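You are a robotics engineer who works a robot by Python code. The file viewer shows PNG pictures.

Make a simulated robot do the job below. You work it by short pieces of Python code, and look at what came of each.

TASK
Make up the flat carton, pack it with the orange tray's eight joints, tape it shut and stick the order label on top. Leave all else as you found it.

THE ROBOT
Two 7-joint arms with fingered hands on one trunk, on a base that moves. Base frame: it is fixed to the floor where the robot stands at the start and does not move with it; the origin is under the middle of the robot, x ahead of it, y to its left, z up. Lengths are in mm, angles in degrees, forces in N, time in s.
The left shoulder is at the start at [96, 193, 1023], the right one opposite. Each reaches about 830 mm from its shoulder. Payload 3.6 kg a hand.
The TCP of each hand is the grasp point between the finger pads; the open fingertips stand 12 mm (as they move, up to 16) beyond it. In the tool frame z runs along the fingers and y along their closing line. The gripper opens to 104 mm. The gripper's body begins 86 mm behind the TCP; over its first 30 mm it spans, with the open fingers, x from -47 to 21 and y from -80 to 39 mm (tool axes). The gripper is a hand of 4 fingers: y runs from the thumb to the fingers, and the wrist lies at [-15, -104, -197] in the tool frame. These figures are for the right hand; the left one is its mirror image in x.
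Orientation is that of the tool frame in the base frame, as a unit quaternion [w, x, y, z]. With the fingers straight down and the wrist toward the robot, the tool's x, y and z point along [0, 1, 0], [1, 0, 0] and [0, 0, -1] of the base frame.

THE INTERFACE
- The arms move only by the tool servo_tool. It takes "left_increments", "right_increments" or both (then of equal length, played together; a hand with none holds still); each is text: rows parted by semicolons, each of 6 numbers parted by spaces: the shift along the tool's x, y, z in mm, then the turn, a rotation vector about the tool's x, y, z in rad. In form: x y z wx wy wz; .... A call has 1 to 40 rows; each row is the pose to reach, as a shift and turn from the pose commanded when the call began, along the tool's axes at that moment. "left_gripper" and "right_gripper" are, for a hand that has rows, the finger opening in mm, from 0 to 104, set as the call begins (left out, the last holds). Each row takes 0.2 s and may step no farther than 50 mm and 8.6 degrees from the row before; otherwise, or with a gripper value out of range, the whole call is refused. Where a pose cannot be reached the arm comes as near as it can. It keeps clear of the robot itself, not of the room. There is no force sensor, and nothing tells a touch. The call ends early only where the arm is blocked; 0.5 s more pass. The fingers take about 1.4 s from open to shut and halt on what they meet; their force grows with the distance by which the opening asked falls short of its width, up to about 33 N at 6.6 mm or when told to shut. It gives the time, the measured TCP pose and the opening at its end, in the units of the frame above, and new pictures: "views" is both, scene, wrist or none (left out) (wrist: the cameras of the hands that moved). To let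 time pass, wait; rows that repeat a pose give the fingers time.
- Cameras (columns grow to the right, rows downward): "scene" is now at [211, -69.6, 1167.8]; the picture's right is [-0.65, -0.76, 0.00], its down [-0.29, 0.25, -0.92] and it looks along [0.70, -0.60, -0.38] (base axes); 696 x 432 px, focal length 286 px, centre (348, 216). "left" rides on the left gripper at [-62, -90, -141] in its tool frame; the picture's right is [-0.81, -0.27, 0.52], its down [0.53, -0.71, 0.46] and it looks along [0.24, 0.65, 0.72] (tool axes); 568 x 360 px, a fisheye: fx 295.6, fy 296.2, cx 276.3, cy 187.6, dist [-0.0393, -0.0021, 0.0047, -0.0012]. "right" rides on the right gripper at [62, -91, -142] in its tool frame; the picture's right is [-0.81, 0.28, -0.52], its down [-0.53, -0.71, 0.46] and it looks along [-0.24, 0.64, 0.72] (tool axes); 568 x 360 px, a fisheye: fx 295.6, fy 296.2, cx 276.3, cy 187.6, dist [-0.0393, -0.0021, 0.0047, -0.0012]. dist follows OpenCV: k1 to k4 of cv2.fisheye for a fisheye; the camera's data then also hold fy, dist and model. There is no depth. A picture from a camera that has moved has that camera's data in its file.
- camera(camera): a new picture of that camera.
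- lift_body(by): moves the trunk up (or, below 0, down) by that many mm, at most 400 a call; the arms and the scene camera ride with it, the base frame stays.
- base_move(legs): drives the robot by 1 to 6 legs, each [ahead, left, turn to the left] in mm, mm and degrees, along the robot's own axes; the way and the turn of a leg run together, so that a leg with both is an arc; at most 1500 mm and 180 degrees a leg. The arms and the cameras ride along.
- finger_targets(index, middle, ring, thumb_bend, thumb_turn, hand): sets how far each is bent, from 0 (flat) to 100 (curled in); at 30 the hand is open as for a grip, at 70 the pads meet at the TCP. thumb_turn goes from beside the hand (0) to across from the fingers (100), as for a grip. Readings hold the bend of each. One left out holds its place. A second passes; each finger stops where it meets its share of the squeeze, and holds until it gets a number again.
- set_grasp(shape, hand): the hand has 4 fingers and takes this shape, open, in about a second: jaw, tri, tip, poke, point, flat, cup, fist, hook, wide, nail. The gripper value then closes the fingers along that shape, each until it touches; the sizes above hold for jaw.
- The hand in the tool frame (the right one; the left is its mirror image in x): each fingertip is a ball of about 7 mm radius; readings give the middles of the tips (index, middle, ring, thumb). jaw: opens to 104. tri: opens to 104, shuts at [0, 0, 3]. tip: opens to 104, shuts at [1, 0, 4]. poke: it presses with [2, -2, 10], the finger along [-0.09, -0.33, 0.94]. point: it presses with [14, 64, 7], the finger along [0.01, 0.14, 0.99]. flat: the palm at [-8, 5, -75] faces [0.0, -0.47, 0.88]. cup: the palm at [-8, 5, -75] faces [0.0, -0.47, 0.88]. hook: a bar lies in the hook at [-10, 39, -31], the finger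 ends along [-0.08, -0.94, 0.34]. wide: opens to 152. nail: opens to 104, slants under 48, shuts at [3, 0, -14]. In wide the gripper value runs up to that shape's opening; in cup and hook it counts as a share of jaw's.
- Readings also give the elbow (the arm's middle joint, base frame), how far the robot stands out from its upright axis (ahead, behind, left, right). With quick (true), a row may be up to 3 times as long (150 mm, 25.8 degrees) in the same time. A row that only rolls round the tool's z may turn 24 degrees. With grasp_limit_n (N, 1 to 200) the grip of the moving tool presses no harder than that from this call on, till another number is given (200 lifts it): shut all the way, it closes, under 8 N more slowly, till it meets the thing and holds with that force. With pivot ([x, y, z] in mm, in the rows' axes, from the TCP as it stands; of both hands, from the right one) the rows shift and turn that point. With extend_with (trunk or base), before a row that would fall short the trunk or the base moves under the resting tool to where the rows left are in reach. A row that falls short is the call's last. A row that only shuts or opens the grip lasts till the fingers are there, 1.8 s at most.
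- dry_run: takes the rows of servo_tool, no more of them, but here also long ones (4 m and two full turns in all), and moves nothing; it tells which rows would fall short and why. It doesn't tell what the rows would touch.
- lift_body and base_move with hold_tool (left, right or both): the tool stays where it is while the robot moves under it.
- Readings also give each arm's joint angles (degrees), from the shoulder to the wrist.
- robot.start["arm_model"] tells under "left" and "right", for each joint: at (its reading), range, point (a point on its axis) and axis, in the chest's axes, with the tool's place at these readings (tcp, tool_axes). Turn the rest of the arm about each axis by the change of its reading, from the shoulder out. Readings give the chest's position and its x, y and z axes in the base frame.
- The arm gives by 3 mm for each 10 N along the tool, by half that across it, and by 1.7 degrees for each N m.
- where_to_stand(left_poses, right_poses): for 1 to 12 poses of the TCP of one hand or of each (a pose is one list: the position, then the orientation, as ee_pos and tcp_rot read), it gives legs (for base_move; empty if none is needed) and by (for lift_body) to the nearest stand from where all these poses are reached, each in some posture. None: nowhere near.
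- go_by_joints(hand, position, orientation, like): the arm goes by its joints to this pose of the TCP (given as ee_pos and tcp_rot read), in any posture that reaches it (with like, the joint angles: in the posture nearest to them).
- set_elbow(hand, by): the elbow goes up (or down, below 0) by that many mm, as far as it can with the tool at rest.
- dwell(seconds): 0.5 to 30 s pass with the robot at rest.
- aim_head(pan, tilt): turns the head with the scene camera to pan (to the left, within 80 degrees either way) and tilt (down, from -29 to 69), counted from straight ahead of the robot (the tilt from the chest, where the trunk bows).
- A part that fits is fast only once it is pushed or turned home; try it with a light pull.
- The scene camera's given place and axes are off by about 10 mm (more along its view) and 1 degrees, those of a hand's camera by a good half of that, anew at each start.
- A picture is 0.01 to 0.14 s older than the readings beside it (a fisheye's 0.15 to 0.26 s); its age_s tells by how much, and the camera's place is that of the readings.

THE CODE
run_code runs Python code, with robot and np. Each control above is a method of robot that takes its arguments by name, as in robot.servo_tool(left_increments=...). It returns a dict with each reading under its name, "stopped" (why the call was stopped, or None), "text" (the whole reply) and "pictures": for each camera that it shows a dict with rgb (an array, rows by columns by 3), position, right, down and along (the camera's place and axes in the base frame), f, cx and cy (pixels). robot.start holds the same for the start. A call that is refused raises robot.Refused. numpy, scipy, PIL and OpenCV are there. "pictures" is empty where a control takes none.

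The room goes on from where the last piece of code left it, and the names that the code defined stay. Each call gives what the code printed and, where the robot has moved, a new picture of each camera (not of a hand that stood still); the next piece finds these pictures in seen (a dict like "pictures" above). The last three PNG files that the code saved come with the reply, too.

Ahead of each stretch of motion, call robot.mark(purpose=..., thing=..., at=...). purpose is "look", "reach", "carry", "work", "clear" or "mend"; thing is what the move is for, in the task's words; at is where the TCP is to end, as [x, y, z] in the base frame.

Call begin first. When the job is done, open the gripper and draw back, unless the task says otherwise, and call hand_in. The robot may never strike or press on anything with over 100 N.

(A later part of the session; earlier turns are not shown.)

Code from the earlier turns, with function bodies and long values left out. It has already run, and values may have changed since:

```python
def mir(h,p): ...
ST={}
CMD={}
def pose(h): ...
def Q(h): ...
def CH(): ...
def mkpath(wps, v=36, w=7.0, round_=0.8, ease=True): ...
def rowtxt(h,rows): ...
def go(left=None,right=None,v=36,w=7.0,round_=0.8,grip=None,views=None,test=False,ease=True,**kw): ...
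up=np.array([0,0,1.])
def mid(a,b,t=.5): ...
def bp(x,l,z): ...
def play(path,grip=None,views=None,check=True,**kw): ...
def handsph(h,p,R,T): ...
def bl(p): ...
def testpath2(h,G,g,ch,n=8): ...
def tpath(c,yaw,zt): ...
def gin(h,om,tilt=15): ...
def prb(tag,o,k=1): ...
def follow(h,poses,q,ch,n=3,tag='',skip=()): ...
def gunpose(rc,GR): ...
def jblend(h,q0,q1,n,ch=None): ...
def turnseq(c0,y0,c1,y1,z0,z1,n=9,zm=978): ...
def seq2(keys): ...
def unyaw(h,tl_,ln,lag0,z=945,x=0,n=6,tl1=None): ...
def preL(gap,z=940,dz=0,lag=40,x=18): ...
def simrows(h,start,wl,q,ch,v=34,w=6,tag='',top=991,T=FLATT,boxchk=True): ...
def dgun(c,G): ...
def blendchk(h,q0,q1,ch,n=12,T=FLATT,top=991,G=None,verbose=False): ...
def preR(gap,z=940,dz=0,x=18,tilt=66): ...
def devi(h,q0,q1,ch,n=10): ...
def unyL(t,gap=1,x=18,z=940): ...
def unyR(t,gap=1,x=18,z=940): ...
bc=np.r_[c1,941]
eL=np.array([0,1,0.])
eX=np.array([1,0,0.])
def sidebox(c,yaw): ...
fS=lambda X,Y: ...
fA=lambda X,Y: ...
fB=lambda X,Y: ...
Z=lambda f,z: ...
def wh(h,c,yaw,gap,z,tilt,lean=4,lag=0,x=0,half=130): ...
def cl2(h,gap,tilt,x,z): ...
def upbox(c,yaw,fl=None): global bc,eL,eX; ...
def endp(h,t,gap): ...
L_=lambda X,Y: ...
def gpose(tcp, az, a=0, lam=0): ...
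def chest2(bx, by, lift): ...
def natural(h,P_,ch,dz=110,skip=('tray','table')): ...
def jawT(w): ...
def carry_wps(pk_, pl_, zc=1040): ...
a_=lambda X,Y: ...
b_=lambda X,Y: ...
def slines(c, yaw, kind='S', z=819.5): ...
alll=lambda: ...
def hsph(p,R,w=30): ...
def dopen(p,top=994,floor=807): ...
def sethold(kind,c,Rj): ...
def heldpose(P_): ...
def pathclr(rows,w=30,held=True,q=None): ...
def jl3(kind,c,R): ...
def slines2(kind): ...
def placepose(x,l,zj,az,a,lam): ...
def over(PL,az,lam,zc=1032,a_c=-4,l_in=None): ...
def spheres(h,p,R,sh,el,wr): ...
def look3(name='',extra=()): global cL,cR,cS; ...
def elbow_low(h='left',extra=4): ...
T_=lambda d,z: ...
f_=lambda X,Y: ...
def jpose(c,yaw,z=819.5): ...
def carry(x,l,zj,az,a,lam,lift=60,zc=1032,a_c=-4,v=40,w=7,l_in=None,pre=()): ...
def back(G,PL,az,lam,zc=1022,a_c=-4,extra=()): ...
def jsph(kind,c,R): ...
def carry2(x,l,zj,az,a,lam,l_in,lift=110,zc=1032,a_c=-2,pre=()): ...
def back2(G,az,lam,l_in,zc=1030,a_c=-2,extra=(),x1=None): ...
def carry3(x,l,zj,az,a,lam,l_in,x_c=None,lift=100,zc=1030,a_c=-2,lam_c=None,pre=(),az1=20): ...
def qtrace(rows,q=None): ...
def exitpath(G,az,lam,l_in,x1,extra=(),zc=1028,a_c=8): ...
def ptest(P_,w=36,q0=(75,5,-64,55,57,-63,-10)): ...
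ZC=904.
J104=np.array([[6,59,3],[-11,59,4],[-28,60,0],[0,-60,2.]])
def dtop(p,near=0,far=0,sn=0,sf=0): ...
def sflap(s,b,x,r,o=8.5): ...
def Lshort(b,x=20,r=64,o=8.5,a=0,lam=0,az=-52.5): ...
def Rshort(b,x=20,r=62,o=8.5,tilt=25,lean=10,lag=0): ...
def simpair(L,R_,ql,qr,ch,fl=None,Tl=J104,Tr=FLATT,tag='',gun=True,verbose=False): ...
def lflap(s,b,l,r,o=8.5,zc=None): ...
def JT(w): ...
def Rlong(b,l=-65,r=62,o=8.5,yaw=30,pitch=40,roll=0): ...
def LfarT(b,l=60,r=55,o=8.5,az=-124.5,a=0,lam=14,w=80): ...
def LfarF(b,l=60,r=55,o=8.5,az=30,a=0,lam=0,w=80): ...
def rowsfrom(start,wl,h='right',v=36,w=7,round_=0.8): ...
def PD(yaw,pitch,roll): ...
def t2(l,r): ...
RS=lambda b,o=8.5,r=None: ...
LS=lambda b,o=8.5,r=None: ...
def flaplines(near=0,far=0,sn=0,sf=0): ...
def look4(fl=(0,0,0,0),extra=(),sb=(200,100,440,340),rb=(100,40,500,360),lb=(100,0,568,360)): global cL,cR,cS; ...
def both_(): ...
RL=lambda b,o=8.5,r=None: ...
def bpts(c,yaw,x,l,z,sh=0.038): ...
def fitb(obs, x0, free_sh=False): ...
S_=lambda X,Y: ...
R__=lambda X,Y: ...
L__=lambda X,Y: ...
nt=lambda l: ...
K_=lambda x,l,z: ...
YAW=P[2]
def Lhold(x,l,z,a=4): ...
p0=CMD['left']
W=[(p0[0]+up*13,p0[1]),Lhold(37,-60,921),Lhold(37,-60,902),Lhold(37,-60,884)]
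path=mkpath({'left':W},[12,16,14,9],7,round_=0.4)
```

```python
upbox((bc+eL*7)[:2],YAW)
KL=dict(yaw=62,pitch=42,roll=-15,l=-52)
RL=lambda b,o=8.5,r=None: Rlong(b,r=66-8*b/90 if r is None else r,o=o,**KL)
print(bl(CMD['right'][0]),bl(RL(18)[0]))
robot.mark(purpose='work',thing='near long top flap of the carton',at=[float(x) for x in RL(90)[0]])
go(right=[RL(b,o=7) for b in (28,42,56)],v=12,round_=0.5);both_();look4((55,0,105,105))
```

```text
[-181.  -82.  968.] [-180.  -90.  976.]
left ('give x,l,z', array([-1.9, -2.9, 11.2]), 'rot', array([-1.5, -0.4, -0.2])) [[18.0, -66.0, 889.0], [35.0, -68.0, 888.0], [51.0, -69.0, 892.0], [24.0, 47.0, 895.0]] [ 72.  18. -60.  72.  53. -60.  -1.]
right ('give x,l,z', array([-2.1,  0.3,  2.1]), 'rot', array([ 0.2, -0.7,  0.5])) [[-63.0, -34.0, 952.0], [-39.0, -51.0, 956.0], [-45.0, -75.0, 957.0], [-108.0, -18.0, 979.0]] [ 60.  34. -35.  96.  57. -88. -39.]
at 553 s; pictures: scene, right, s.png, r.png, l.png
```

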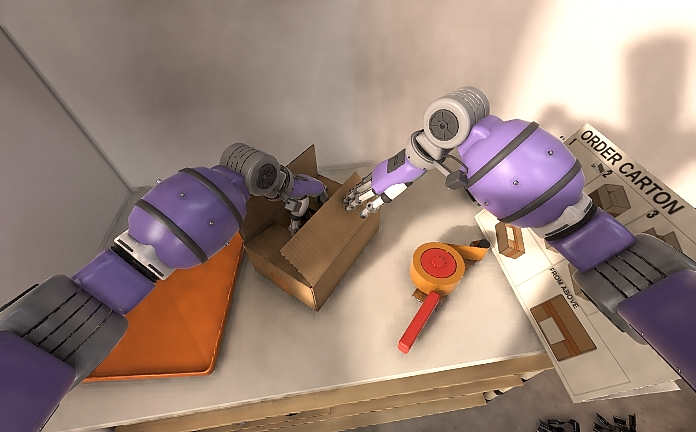

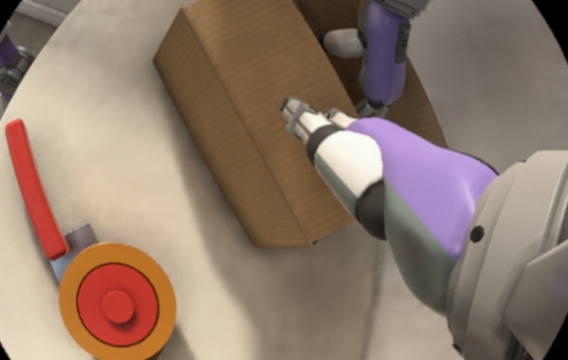

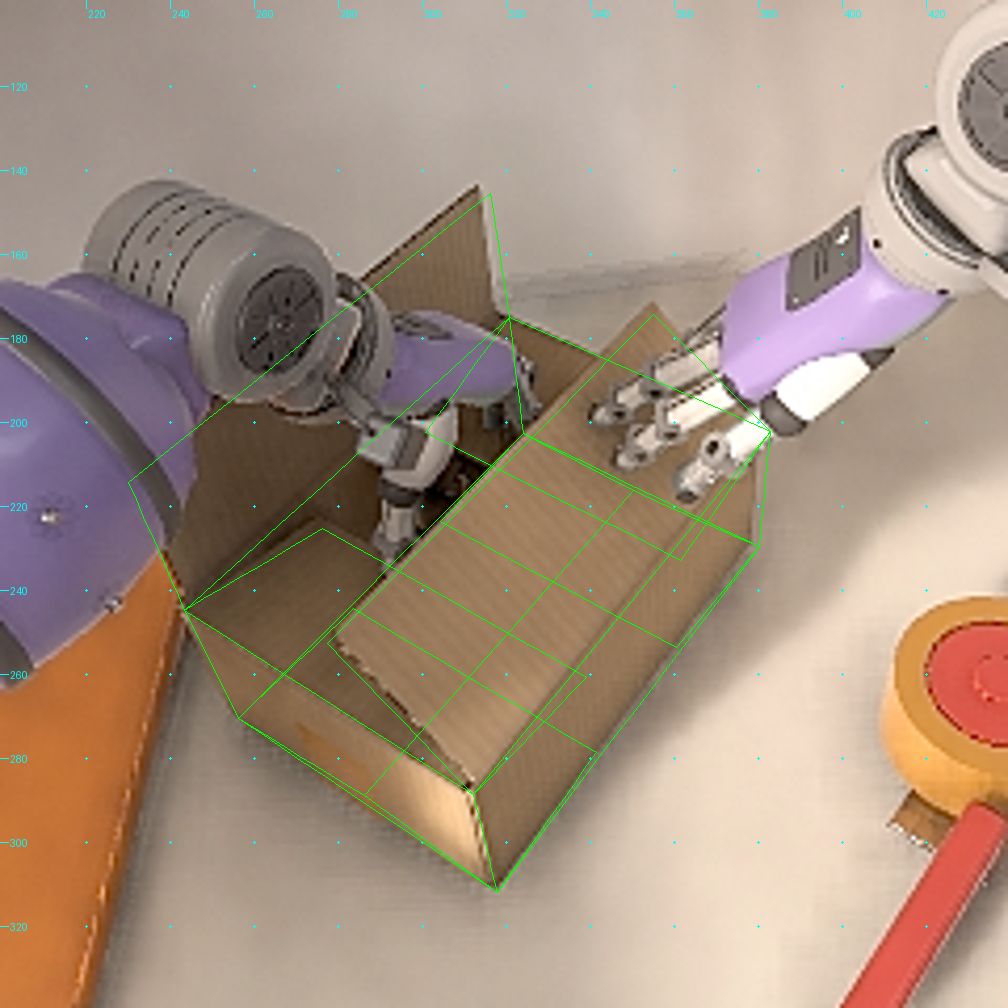

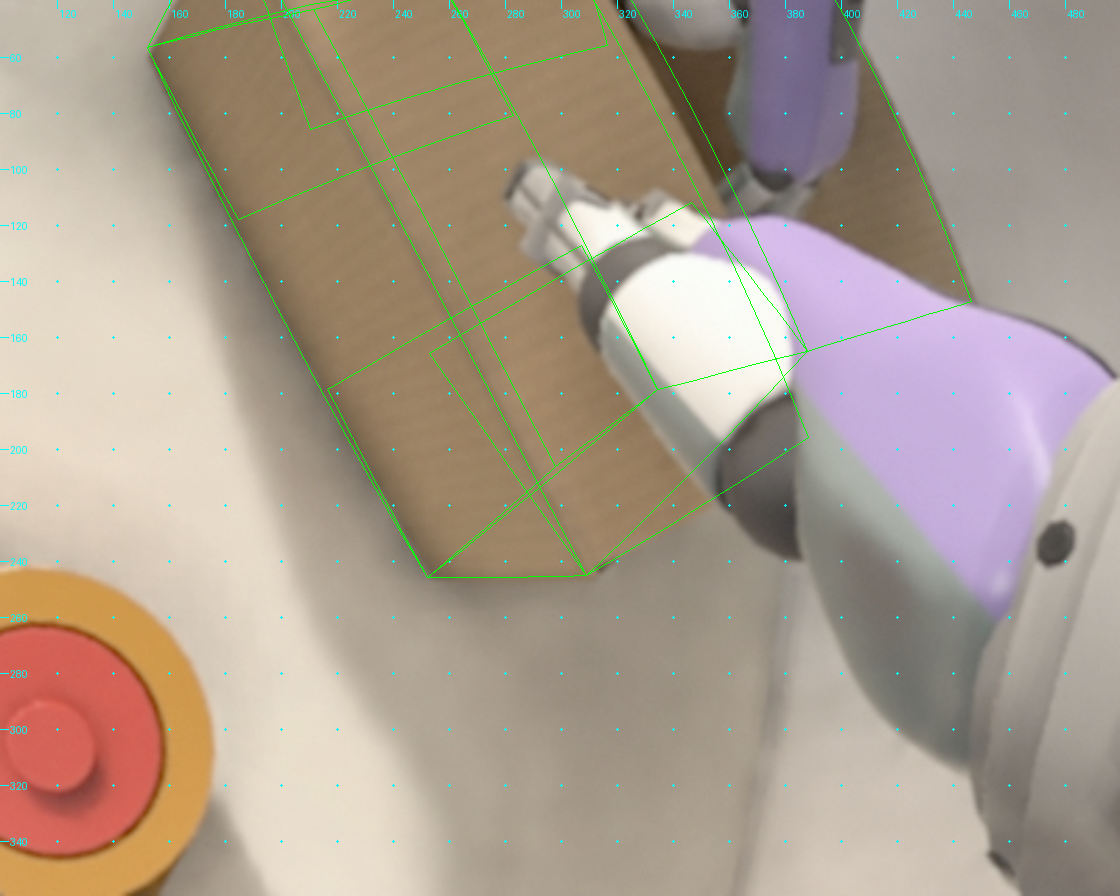

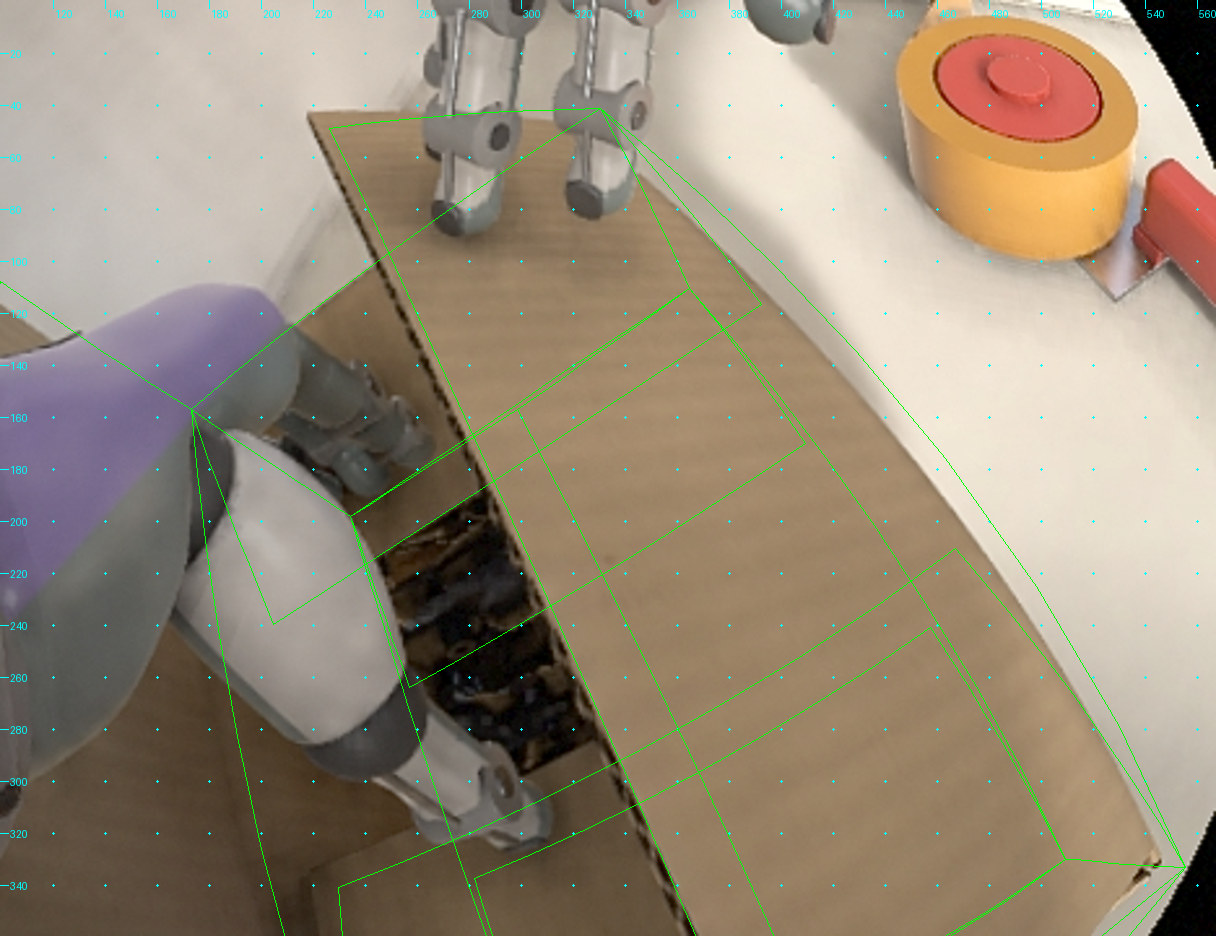

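```python
robot.mark(purpose='work',thing='near long top flap of the carton',at=[float(x) for x in RL(90,o=0)[0]])
go(right=[RL(70,o=7),RL(84,o=6),RL(90,o=0)],v=[13,12,9],round_=0.5);both_();look4((90,0,105,105))
```

```text
left ('give x,l,z', array([-0.8, -1.8, 10.7]), 'rot', array([-1.4, -0.3, -0.3])) [[19.0, -65.0, 889.0], [36.0, -67.0, 887.0], [52.0, -68.0, 891.0], [24.0, 47.0, 894.0]] [ 72.  18. -60.  72.  53. -59.  -1.]
right ('give x,l,z', array([ 2.2, -0.3,  5.3]), 'rot', array([ 0.1, -1.6,  0.1])) [[-47.0, -36.0, 917.0], [-26.0, -53.0, 917.0], [-30.0, -76.0, 923.0], [-92.0, -19.0, 943.0]] [ 58.  32. -36.  92.  54. -82. -41.]
at 557 s; pictures: scene, right, s.png, r.png, l.png
```

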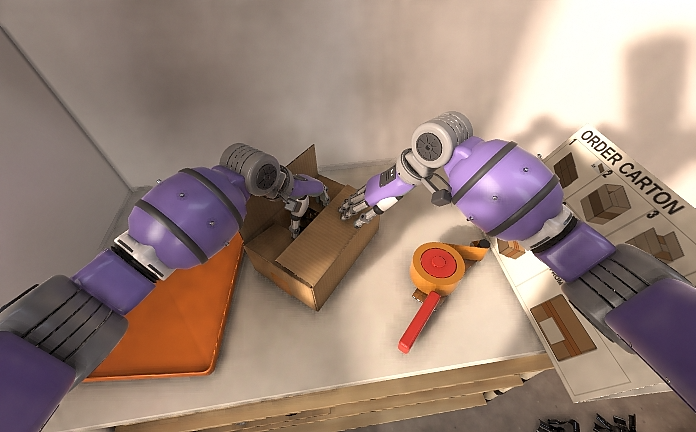

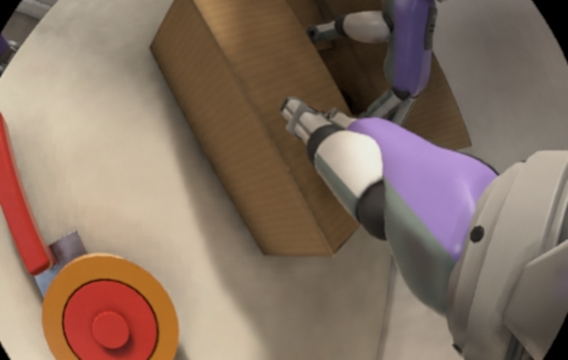

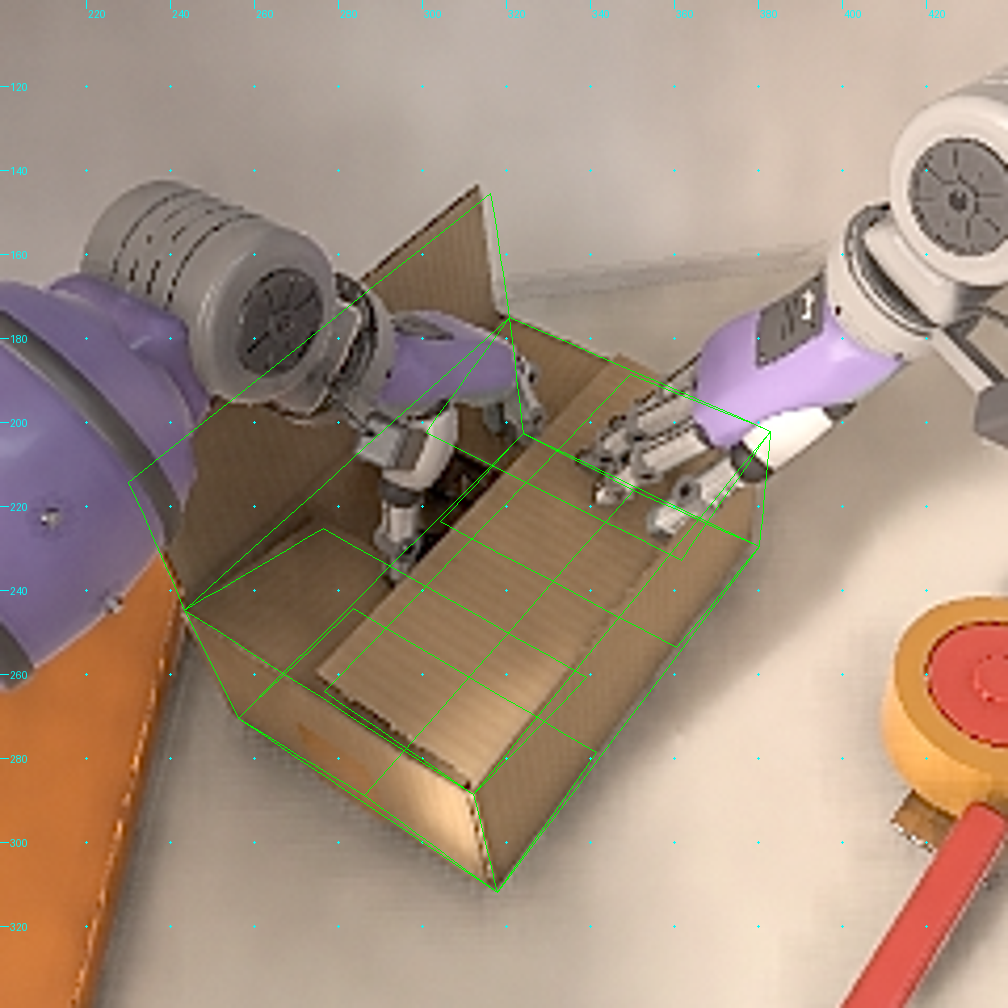

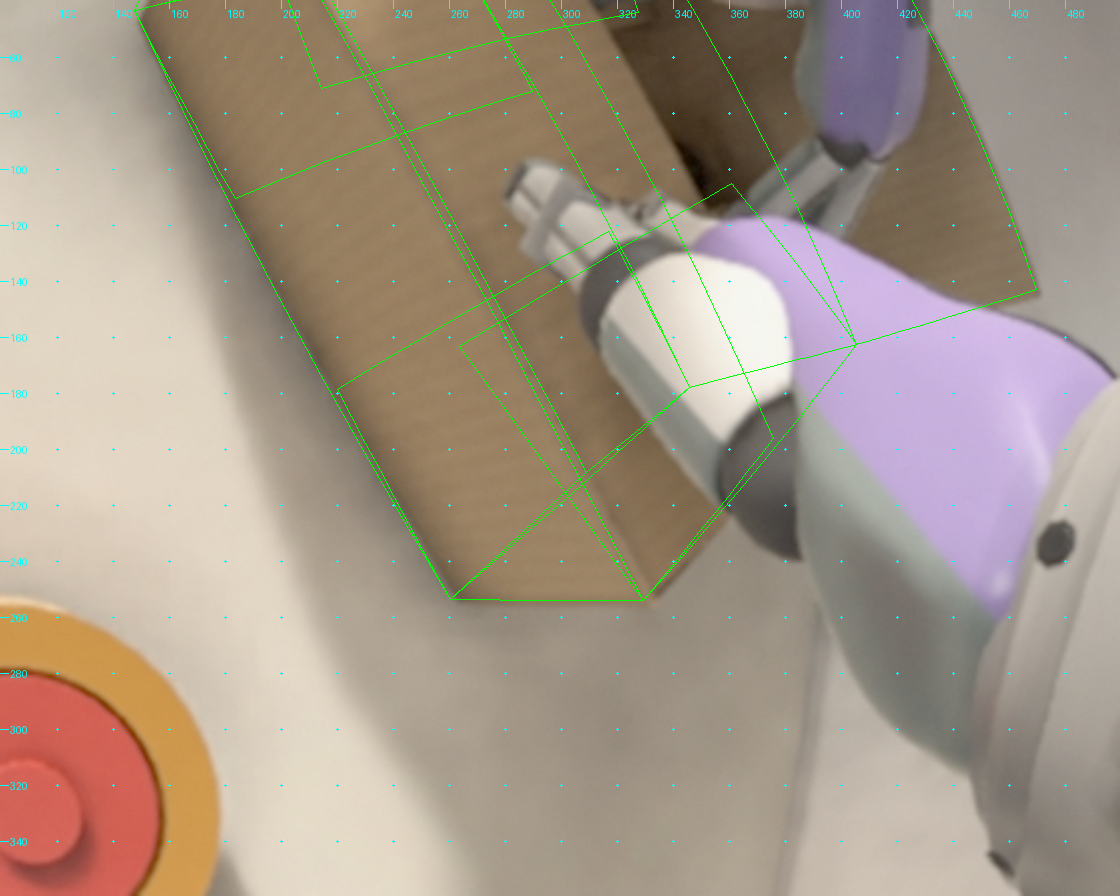

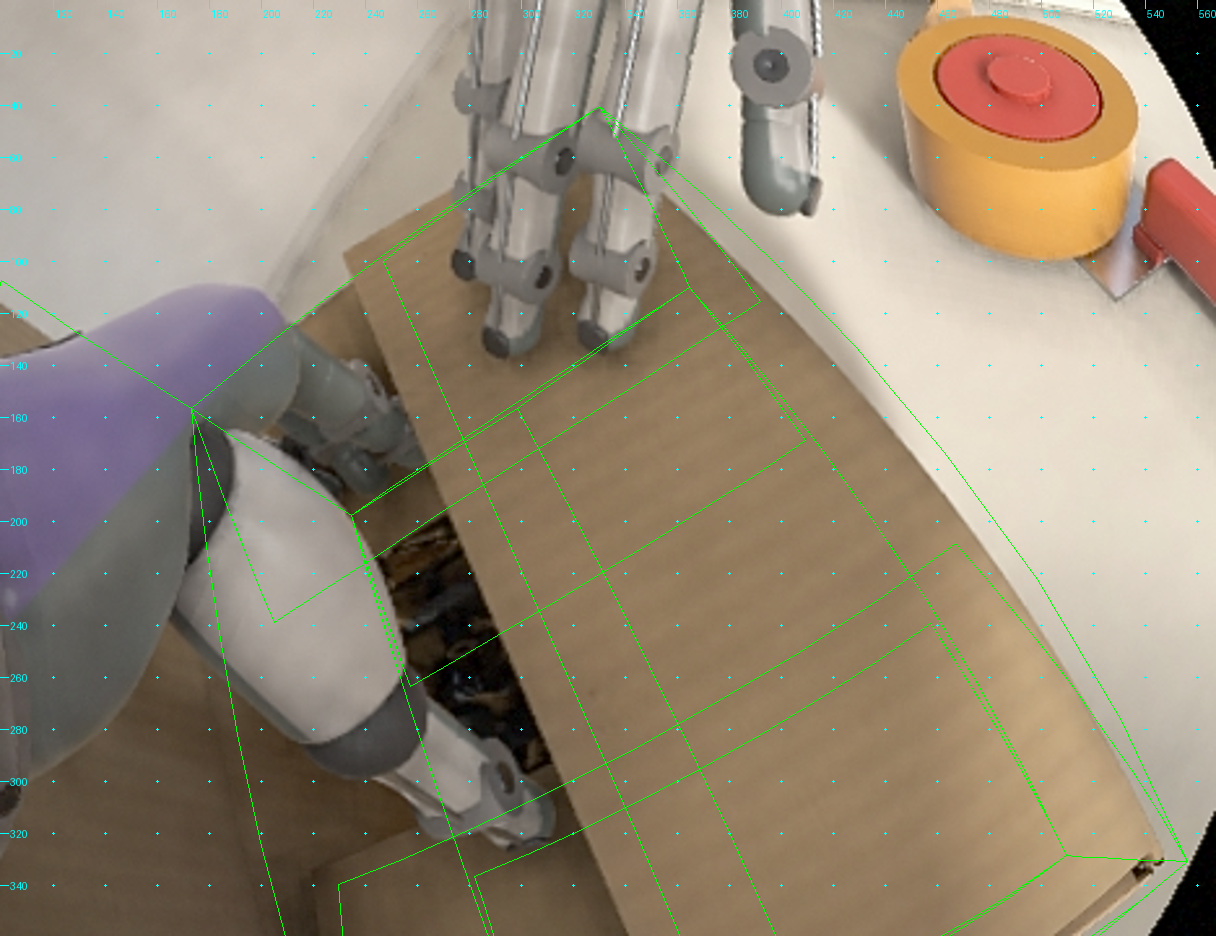

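```python
ZS=910.
def LT(b,l=40,r=None,o=8.5,az=None,a=None,lam=-10,w=80):
    az=YAW-171 if az is None else az;r=74-22*b/90 if r is None else r;a=8*(1-b/90) if a is None else a
    R=gpose((0,0,0),az,a,lam)[1];return lflap(1,b,l,r,o,zc=ZC+4.5*np.sin(np.radians(b)))-R@mir('left',JT(w)[3]),R
A0=CMD['left'];B0=LT(0,o=22)
R1=(CMD['right'][0]-up*5,CMD['right'][1])
WL=[(A0[0]+up*70-eX*1,A0[1]),(bp(30,10,1020),mid(A0,B0,.25)[1]),(bp(52,28,1026),mid(A0,B0,.75)[1]),(B0[0]+up*42,B0[1]),B0]
path=mkpath({'left':WL,'right':[R1]*5},[28,36,36,30,20],7)
q1,_=simpair(path['left'],path['right'],Q('left'),Q('right'),CH(),(90,0,105,105),Tl=JT(80),tag=str(len(path['left'])))
print([round(min(dtop(c,90,0,90,90)-r for c,r,n_ in handsph('left',*P_,JT(84)))) for P_ in path['left']])
b2=[0,20,45,70,90];q2,_=simpair([LT(b) for b in b2],[pose('right')],q1,Q('right'),CH(),[(90,b,90,90) for b in b2],Tl=JT(80),tag='   fold')
print([bl(LT(90)[0]+LT(90)[1]@mir('left',t)).tolist() for t in JT(80)])
print(robot.dry_run(left_increments=rowtxt('left',path['left']))['text'][:300])
```

```text
19 {'mL': (22, 15, ''), 'mR': (32, 0, ''), 'LR': (34, 0, 'fing/fing'), 'lbox': (10, 0, 'palm'), 'lfing': (-10, 0, 'fing'), 'rfing': (-8, 1, 'fing')} 
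    L [ 88.  15. -58.  49.  88. -90. -99.] [ 443.  184. 1170.] R [ 58.  31. -38.  90.  53. -82. -41.] [ 345. -403. 1064.]
[-10, -8, 14, 25, 31, 39, 37, 32, 27, 24, 23, 24, 25, 25, 25, 21, 15, 9, 6]
   fold {'mL': (25, 0, ''), 'mR': (33, 0, ''), 'LR': (19, 4, 'fing/fing'), 'lfing': (-1, 0, 'fing'), 'rfing': (0, 4, 'fing')} 
    L [ 78.  15. -57.  58.  91. -85. -96.] [ 423.  184. 1121.] R [ 58.  31. -37.  92.  54. -82. -41.] [ 344. -405. 1066.]
[[-56.0, 31.0, 916.0], [-54.0, 15.0, 918.0], [-51.0, -1.0, 924.0], [38.0, 40.0, 917.0]]
every row is in reach
left fingertips at the last pose, as now bent (base frame): [[648.0, -44.0, 965.0], [661.0, -55.0, 967.0], [673.0, -65.0, 973.0], [715.0, 46.0, 983.0]]
at 560 s; pictures: scene
```

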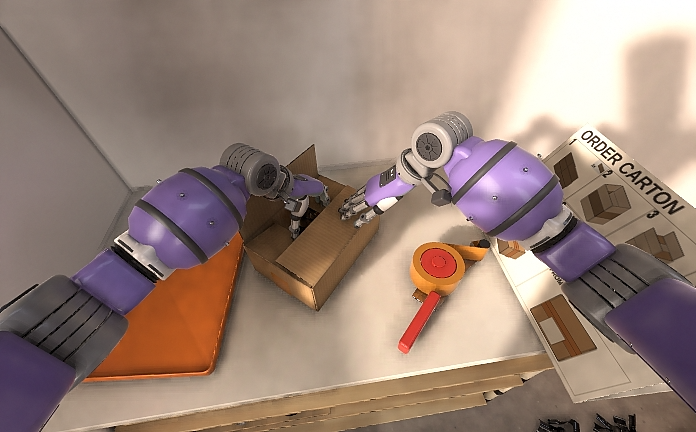

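```python
robot.mark(purpose='reach',thing='far long top flap of the carton',at=[float(x) for x in B0[0]])
go(left=[(A0[0]+up*55-eX*0.5,A0[1])],right=[R1],v=26)
go(left=WL[1:],v=[36,36,30,20],grip={'left':80})
both_();look4((90,0,90,90))
```

```text
left ('give x,l,z', array([-1.5, -0.1,  4.1]), 'rot', array([-0., -0.,  0.])) [[18.0, 28.0, 968.0], [20.0, 13.0, 971.0], [21.0, -3.0, 977.0], [110.0, 40.0, 982.0]] [ 88.  15. -57.  50.  87. -91. -98.]
right ('give x,l,z', array([1.8, 0.3, 3.3]), 'rot', array([ 0.4, -1.4,  0. ])) [[-47.0, -35.0, 910.0], [-29.0, -52.0, 909.0], [-30.0, -76.0, 915.0], [-92.0, -18.0, 936.0]] [ 58.  31. -37.  91.  54. -81. -41.]
at 567 s; pictures: scene, right, left, s.png, r.png, l.png
```

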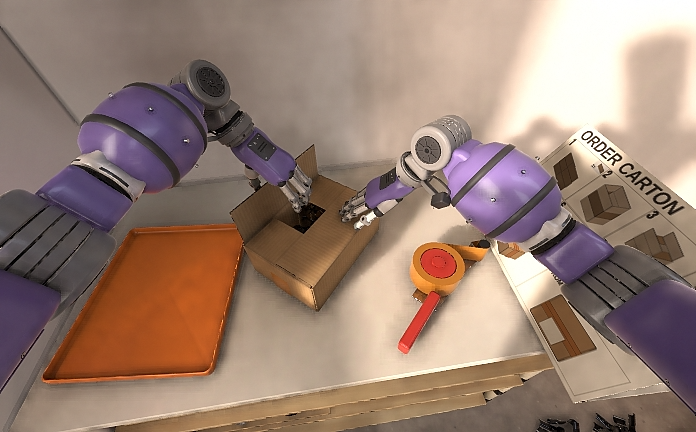

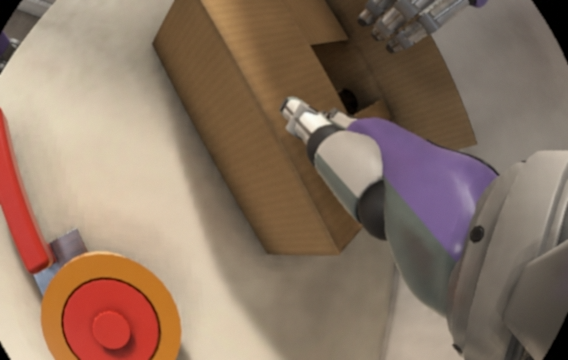

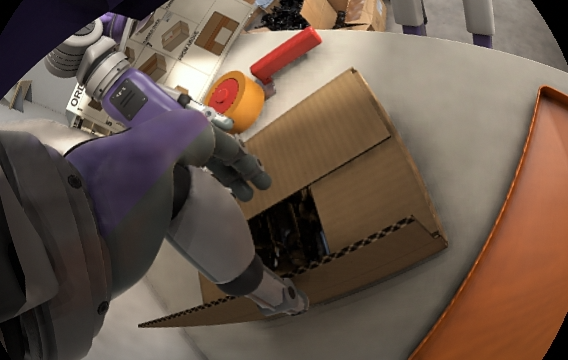

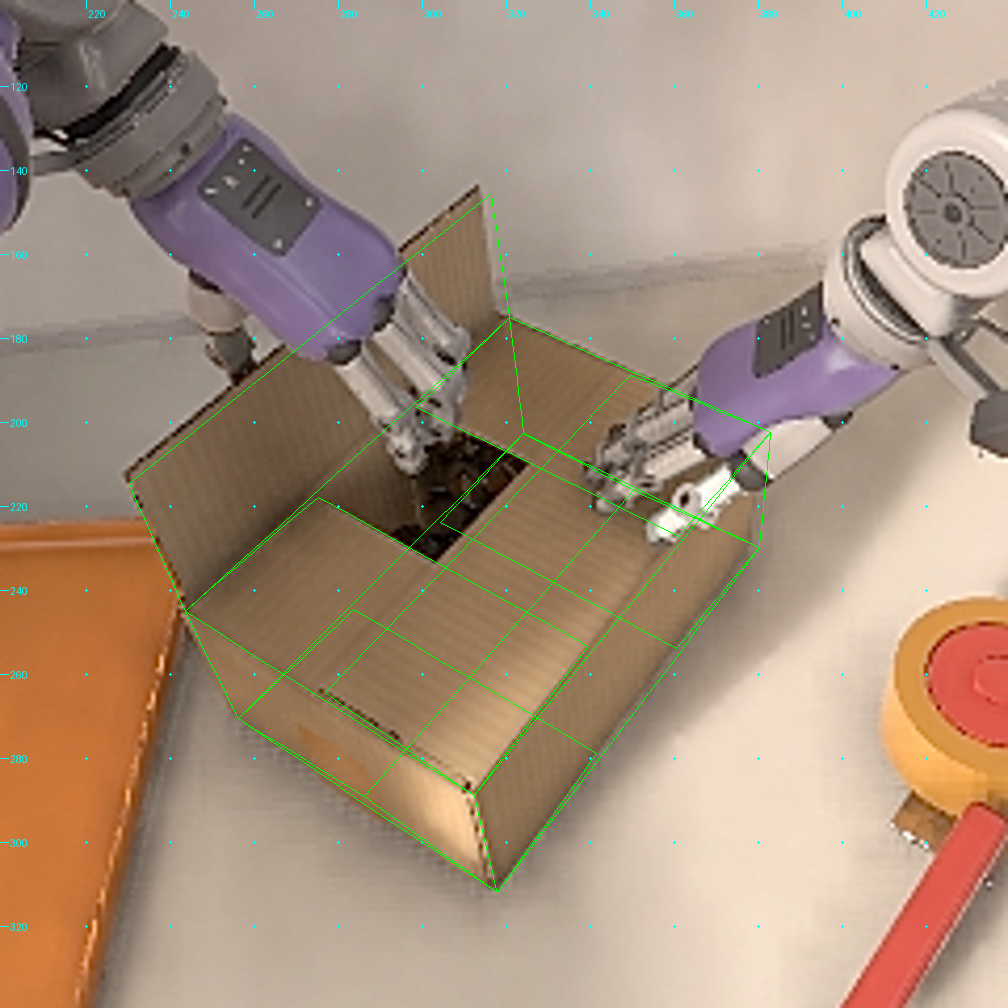

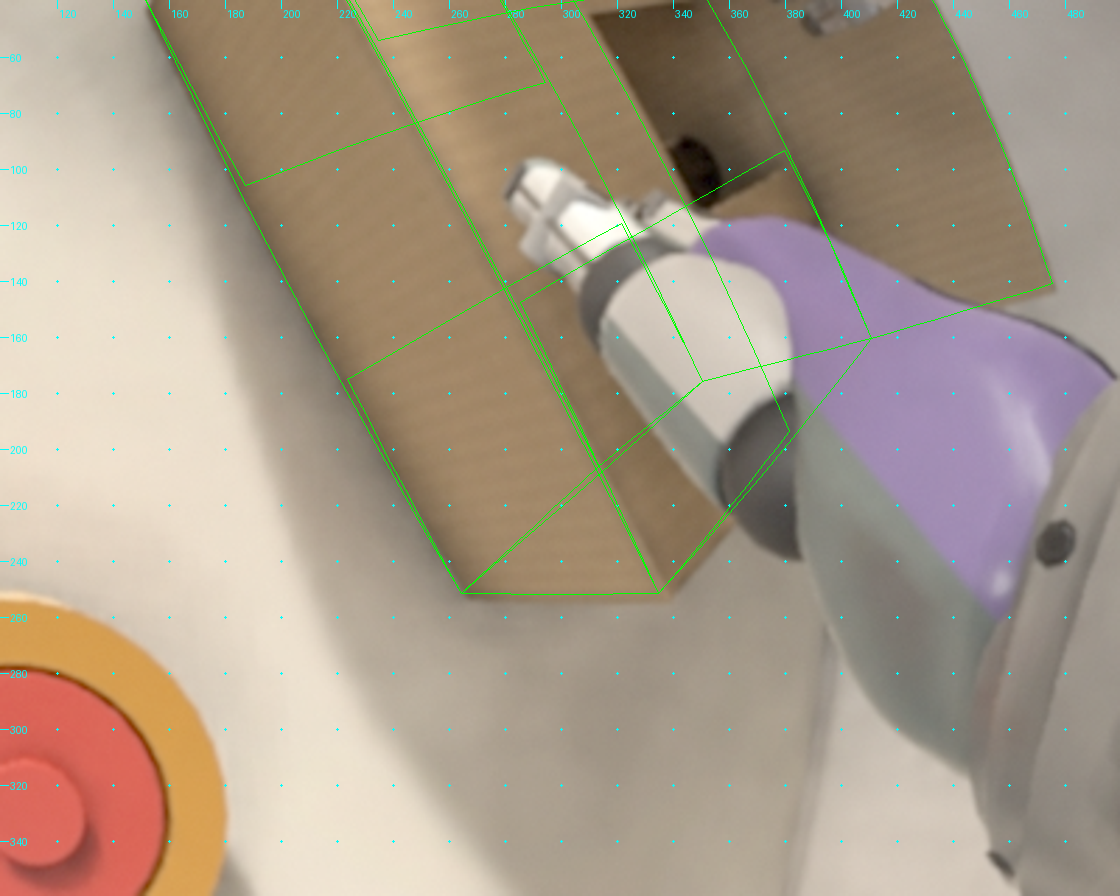

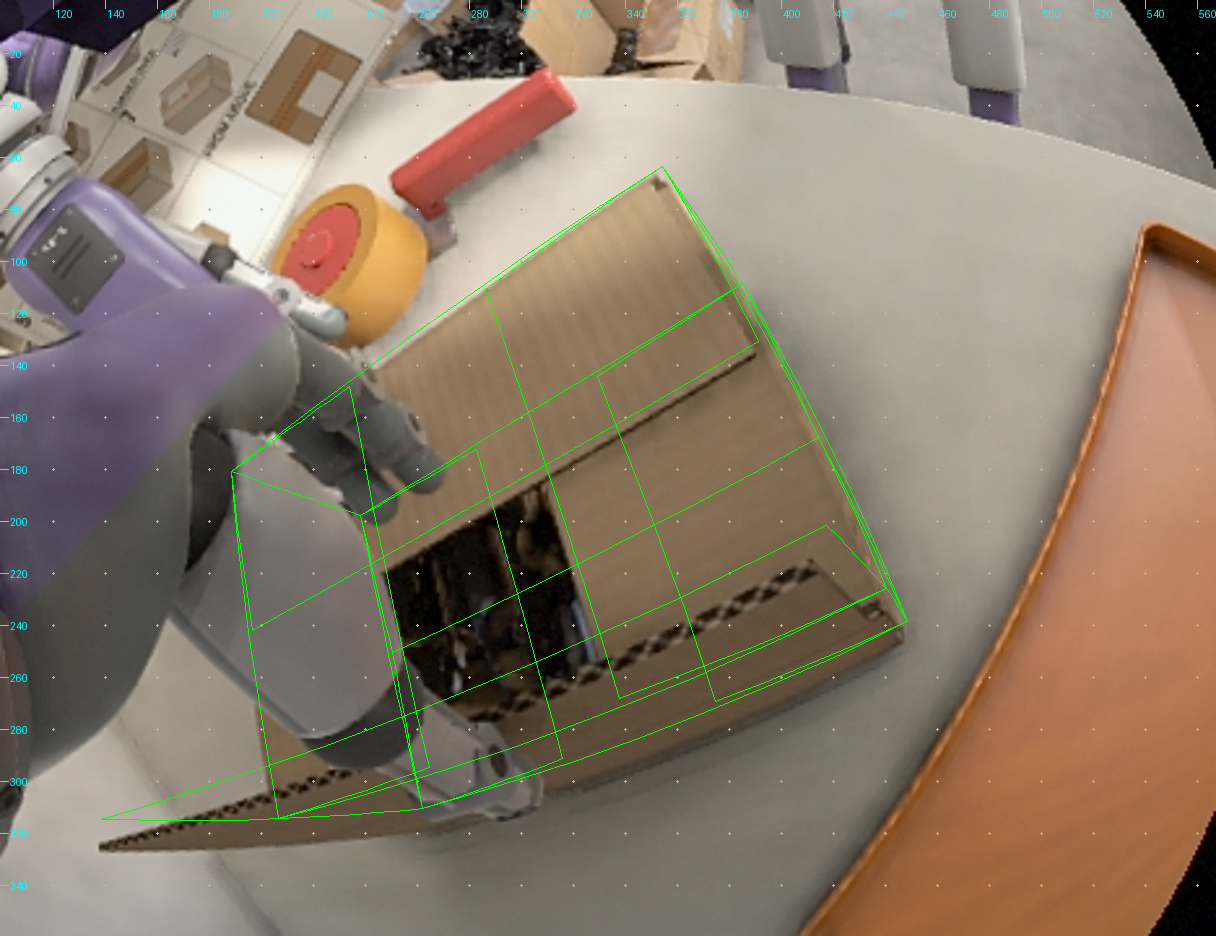

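```python
R2=(CMD['right'][0]-up*6,CMD['right'][1])
robot.mark(purpose='work',thing='near long top flap of the carton',at=[float(x) for x in R2[0]])
play({'right':[R2]});both_();print(ST['chest position'])
```

```text
left ('give x,l,z', array([-2.9,  0.4,  3.1]), 'rot', array([-0., -0.,  0.])) [[17.0, 29.0, 967.0], [19.0, 13.0, 970.0], [20.0, -2.0, 976.0], [109.0, 40.0, 981.0]] [ 88.  15. -57.  50.  87. -91. -98.]
right ('give x,l,z', array([ 1.2, -1.2,  6.7]), 'rot', array([ 0.5, -2.5,  0. ])) [[-48.0, -37.0, 911.0], [-30.0, -53.0, 909.0], [-31.0, -77.0, 915.0], [-93.0, -20.0, 934.0]] [ 57.  32. -36.  91.  54. -80. -42.]
[130.4, -64.5, 1267.9]
at 568 s; pictures: scene, right
```

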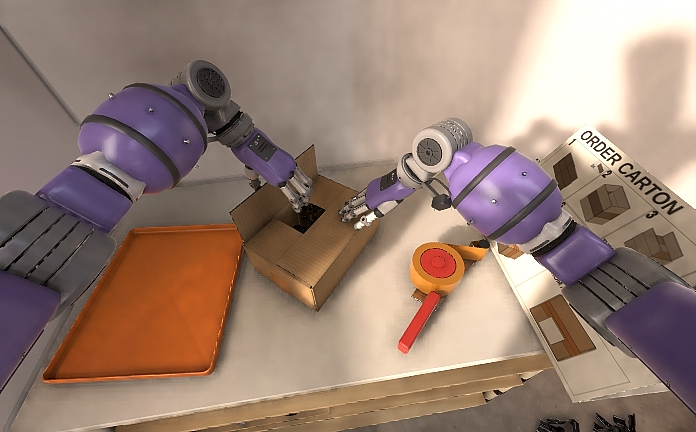

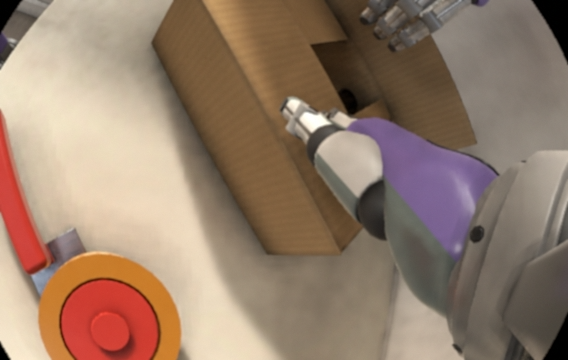

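```python
def LT(b,l=40,r=None,o=8.5,az=None,a=None,lam=-10,w=80):
    az=YAW-171 if az is None else az;r=72-20*b/90 if r is None else r;a=8*(1-b/90) if a is None else a
    R=gpose((0,0,0),az,a,lam)[1];return lflap(1,b,l,r,o,zc=ZC-2)-R@mir('left',JT(w)[3]),R
R3=(CMD['right'][0]-up*3,CMD['right'][1])
robot.mark(purpose='work',thing='far long top flap of the carton',at=[float(x) for x in LT(90)[0]])
go(left=[LT(b) for b in (0,15,30,45)],right=[R3]*4,v=[10,12,13,13],round_=0.5);both_();look4((90,42,90,90))
```

```text
left ('give x,l,z', array([0.6, 0.7, 5.4]), 'rot', array([-0.5, -0.8, -0. ])) [[-41.0, 30.0, 949.0], [-38.0, 15.0, 952.0], [-37.0, -1.0, 959.0], [53.0, 41.0, 958.0]] [ 82.  16. -58.  62.  88. -87. -91.]
right ('give x,l,z', array([ 3. , -1.1,  9.2]), 'rot', array([ 0.8, -3.3,  0.1])) [[-47.0, -37.0, 911.0], [-28.0, -54.0, 909.0], [-32.0, -79.0, 916.0], [-92.0, -20.0, 935.0]] [ 56.  32. -36.  91.  54. -79. -42.]
at 570 s; pictures: scene, right, left, s.png, r.png, l.png
```

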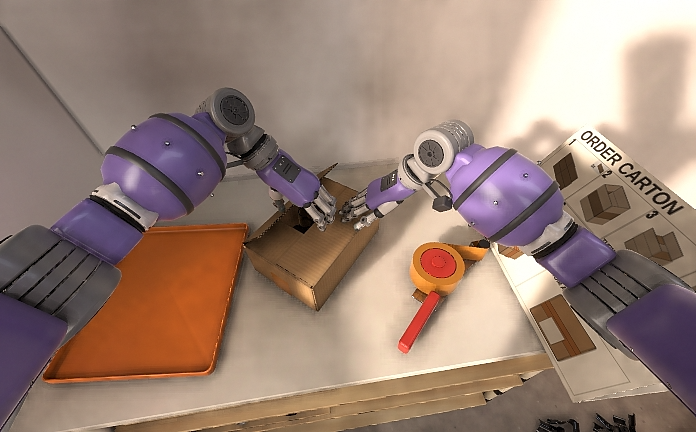

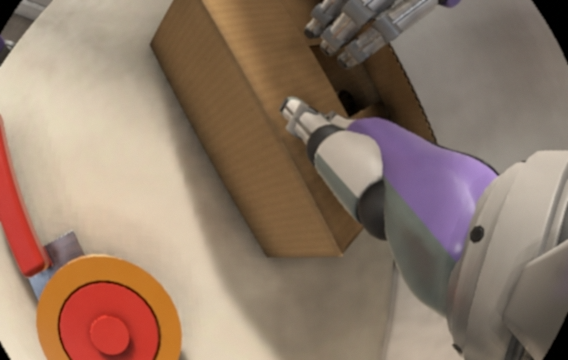

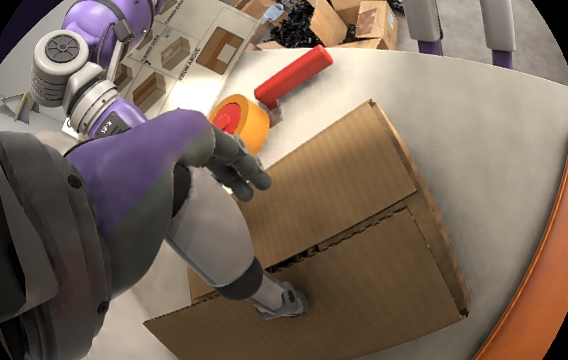

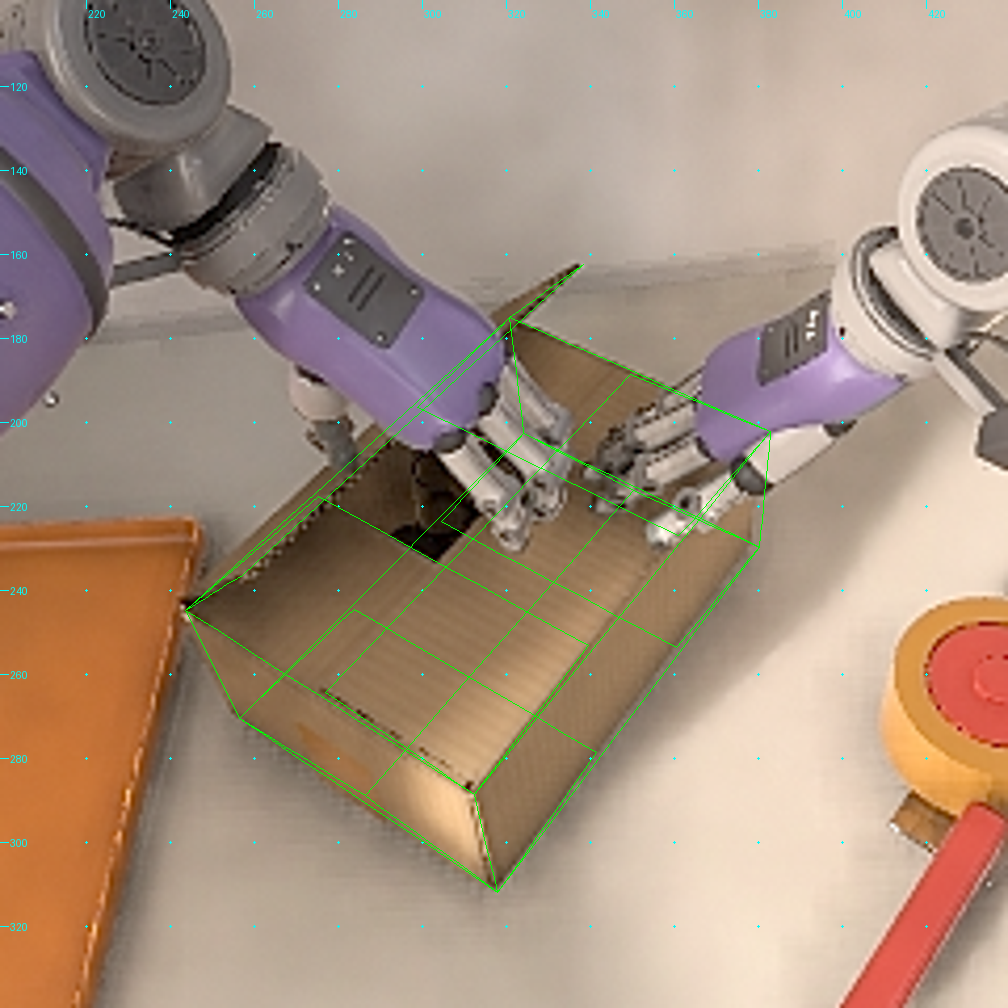

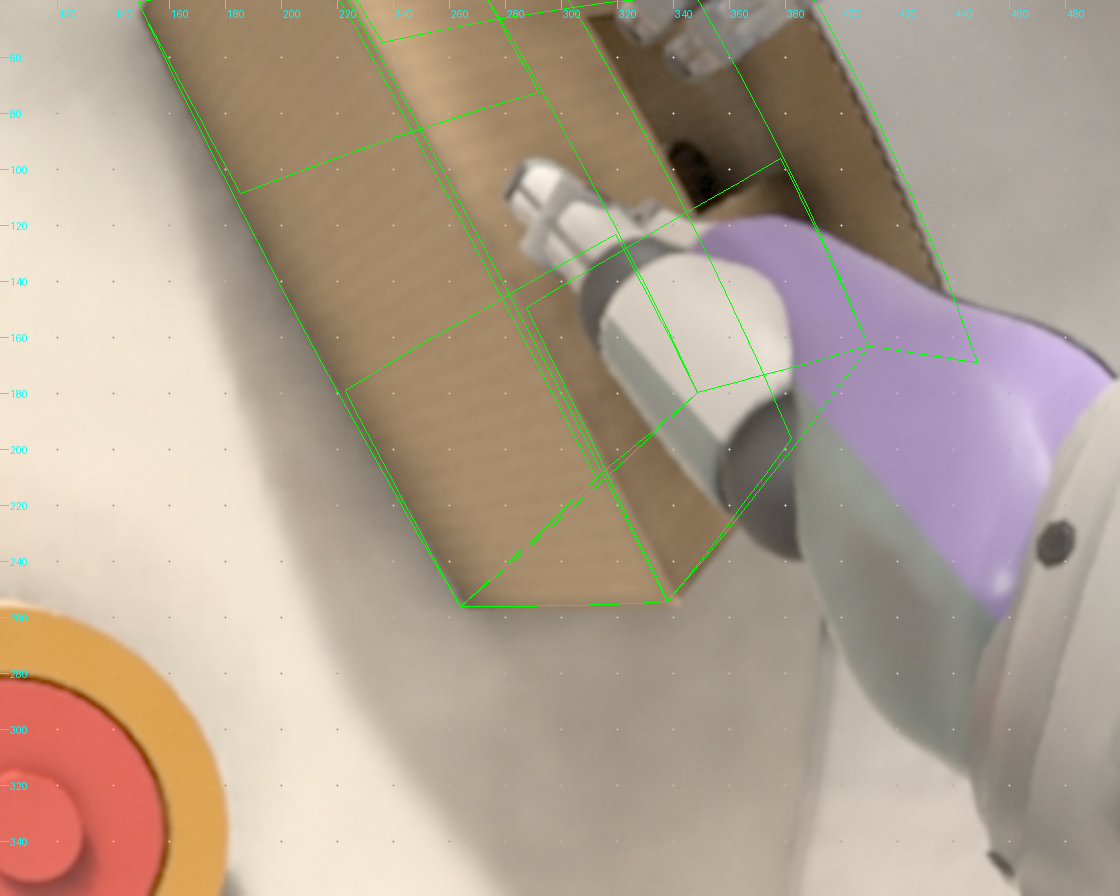

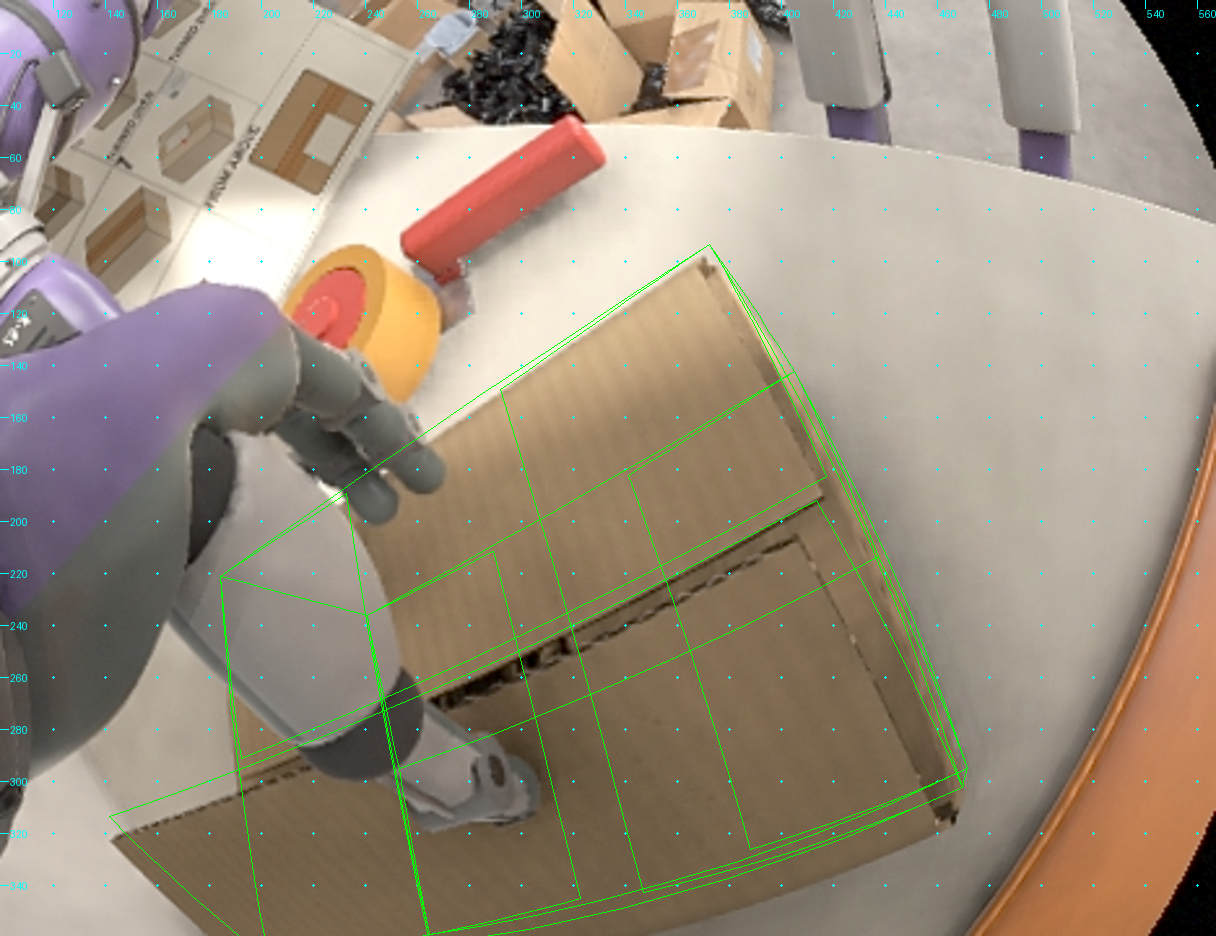

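```python
W=[LT(60,l=42,o=7),LT(75,l=45,o=6),LT(88,l=47,r=49,o=5),LT(90,l=47,r=48,o=-1.5,lam=-8)]
robot.mark(purpose='work',thing='far long top flap of the carton',at=[float(x) for x in W[-1][0]])
go(left=W,v=[13,13,12,7],round_=0.5);both_();look4((90,90,90,90))
```

```text
left ('give x,l,z', array([-3. , -1.6, 11.9]), 'rot', array([-0.7, -0. , -0.4])) [[-55.0, 36.0, 911.0], [-53.0, 21.0, 914.0], [-52.0, 5.0, 920.0], [35.0, 46.0, 912.0]] [ 78.  14. -57.  56.  90. -87. -96.]
right ('give x,l,z', array([ 2.8, -0.8,  8.4]), 'rot', array([ 0.7, -3.2,  0. ])) [[-46.0, -35.0, 911.0], [-28.0, -53.0, 909.0], [-30.0, -76.0, 915.0], [-92.0, -20.0, 934.0]] [ 56.  32. -36.  91.  54. -79. -42.]
at 572 s; pictures: scene, right, left, s.png, r.png, l.png
```

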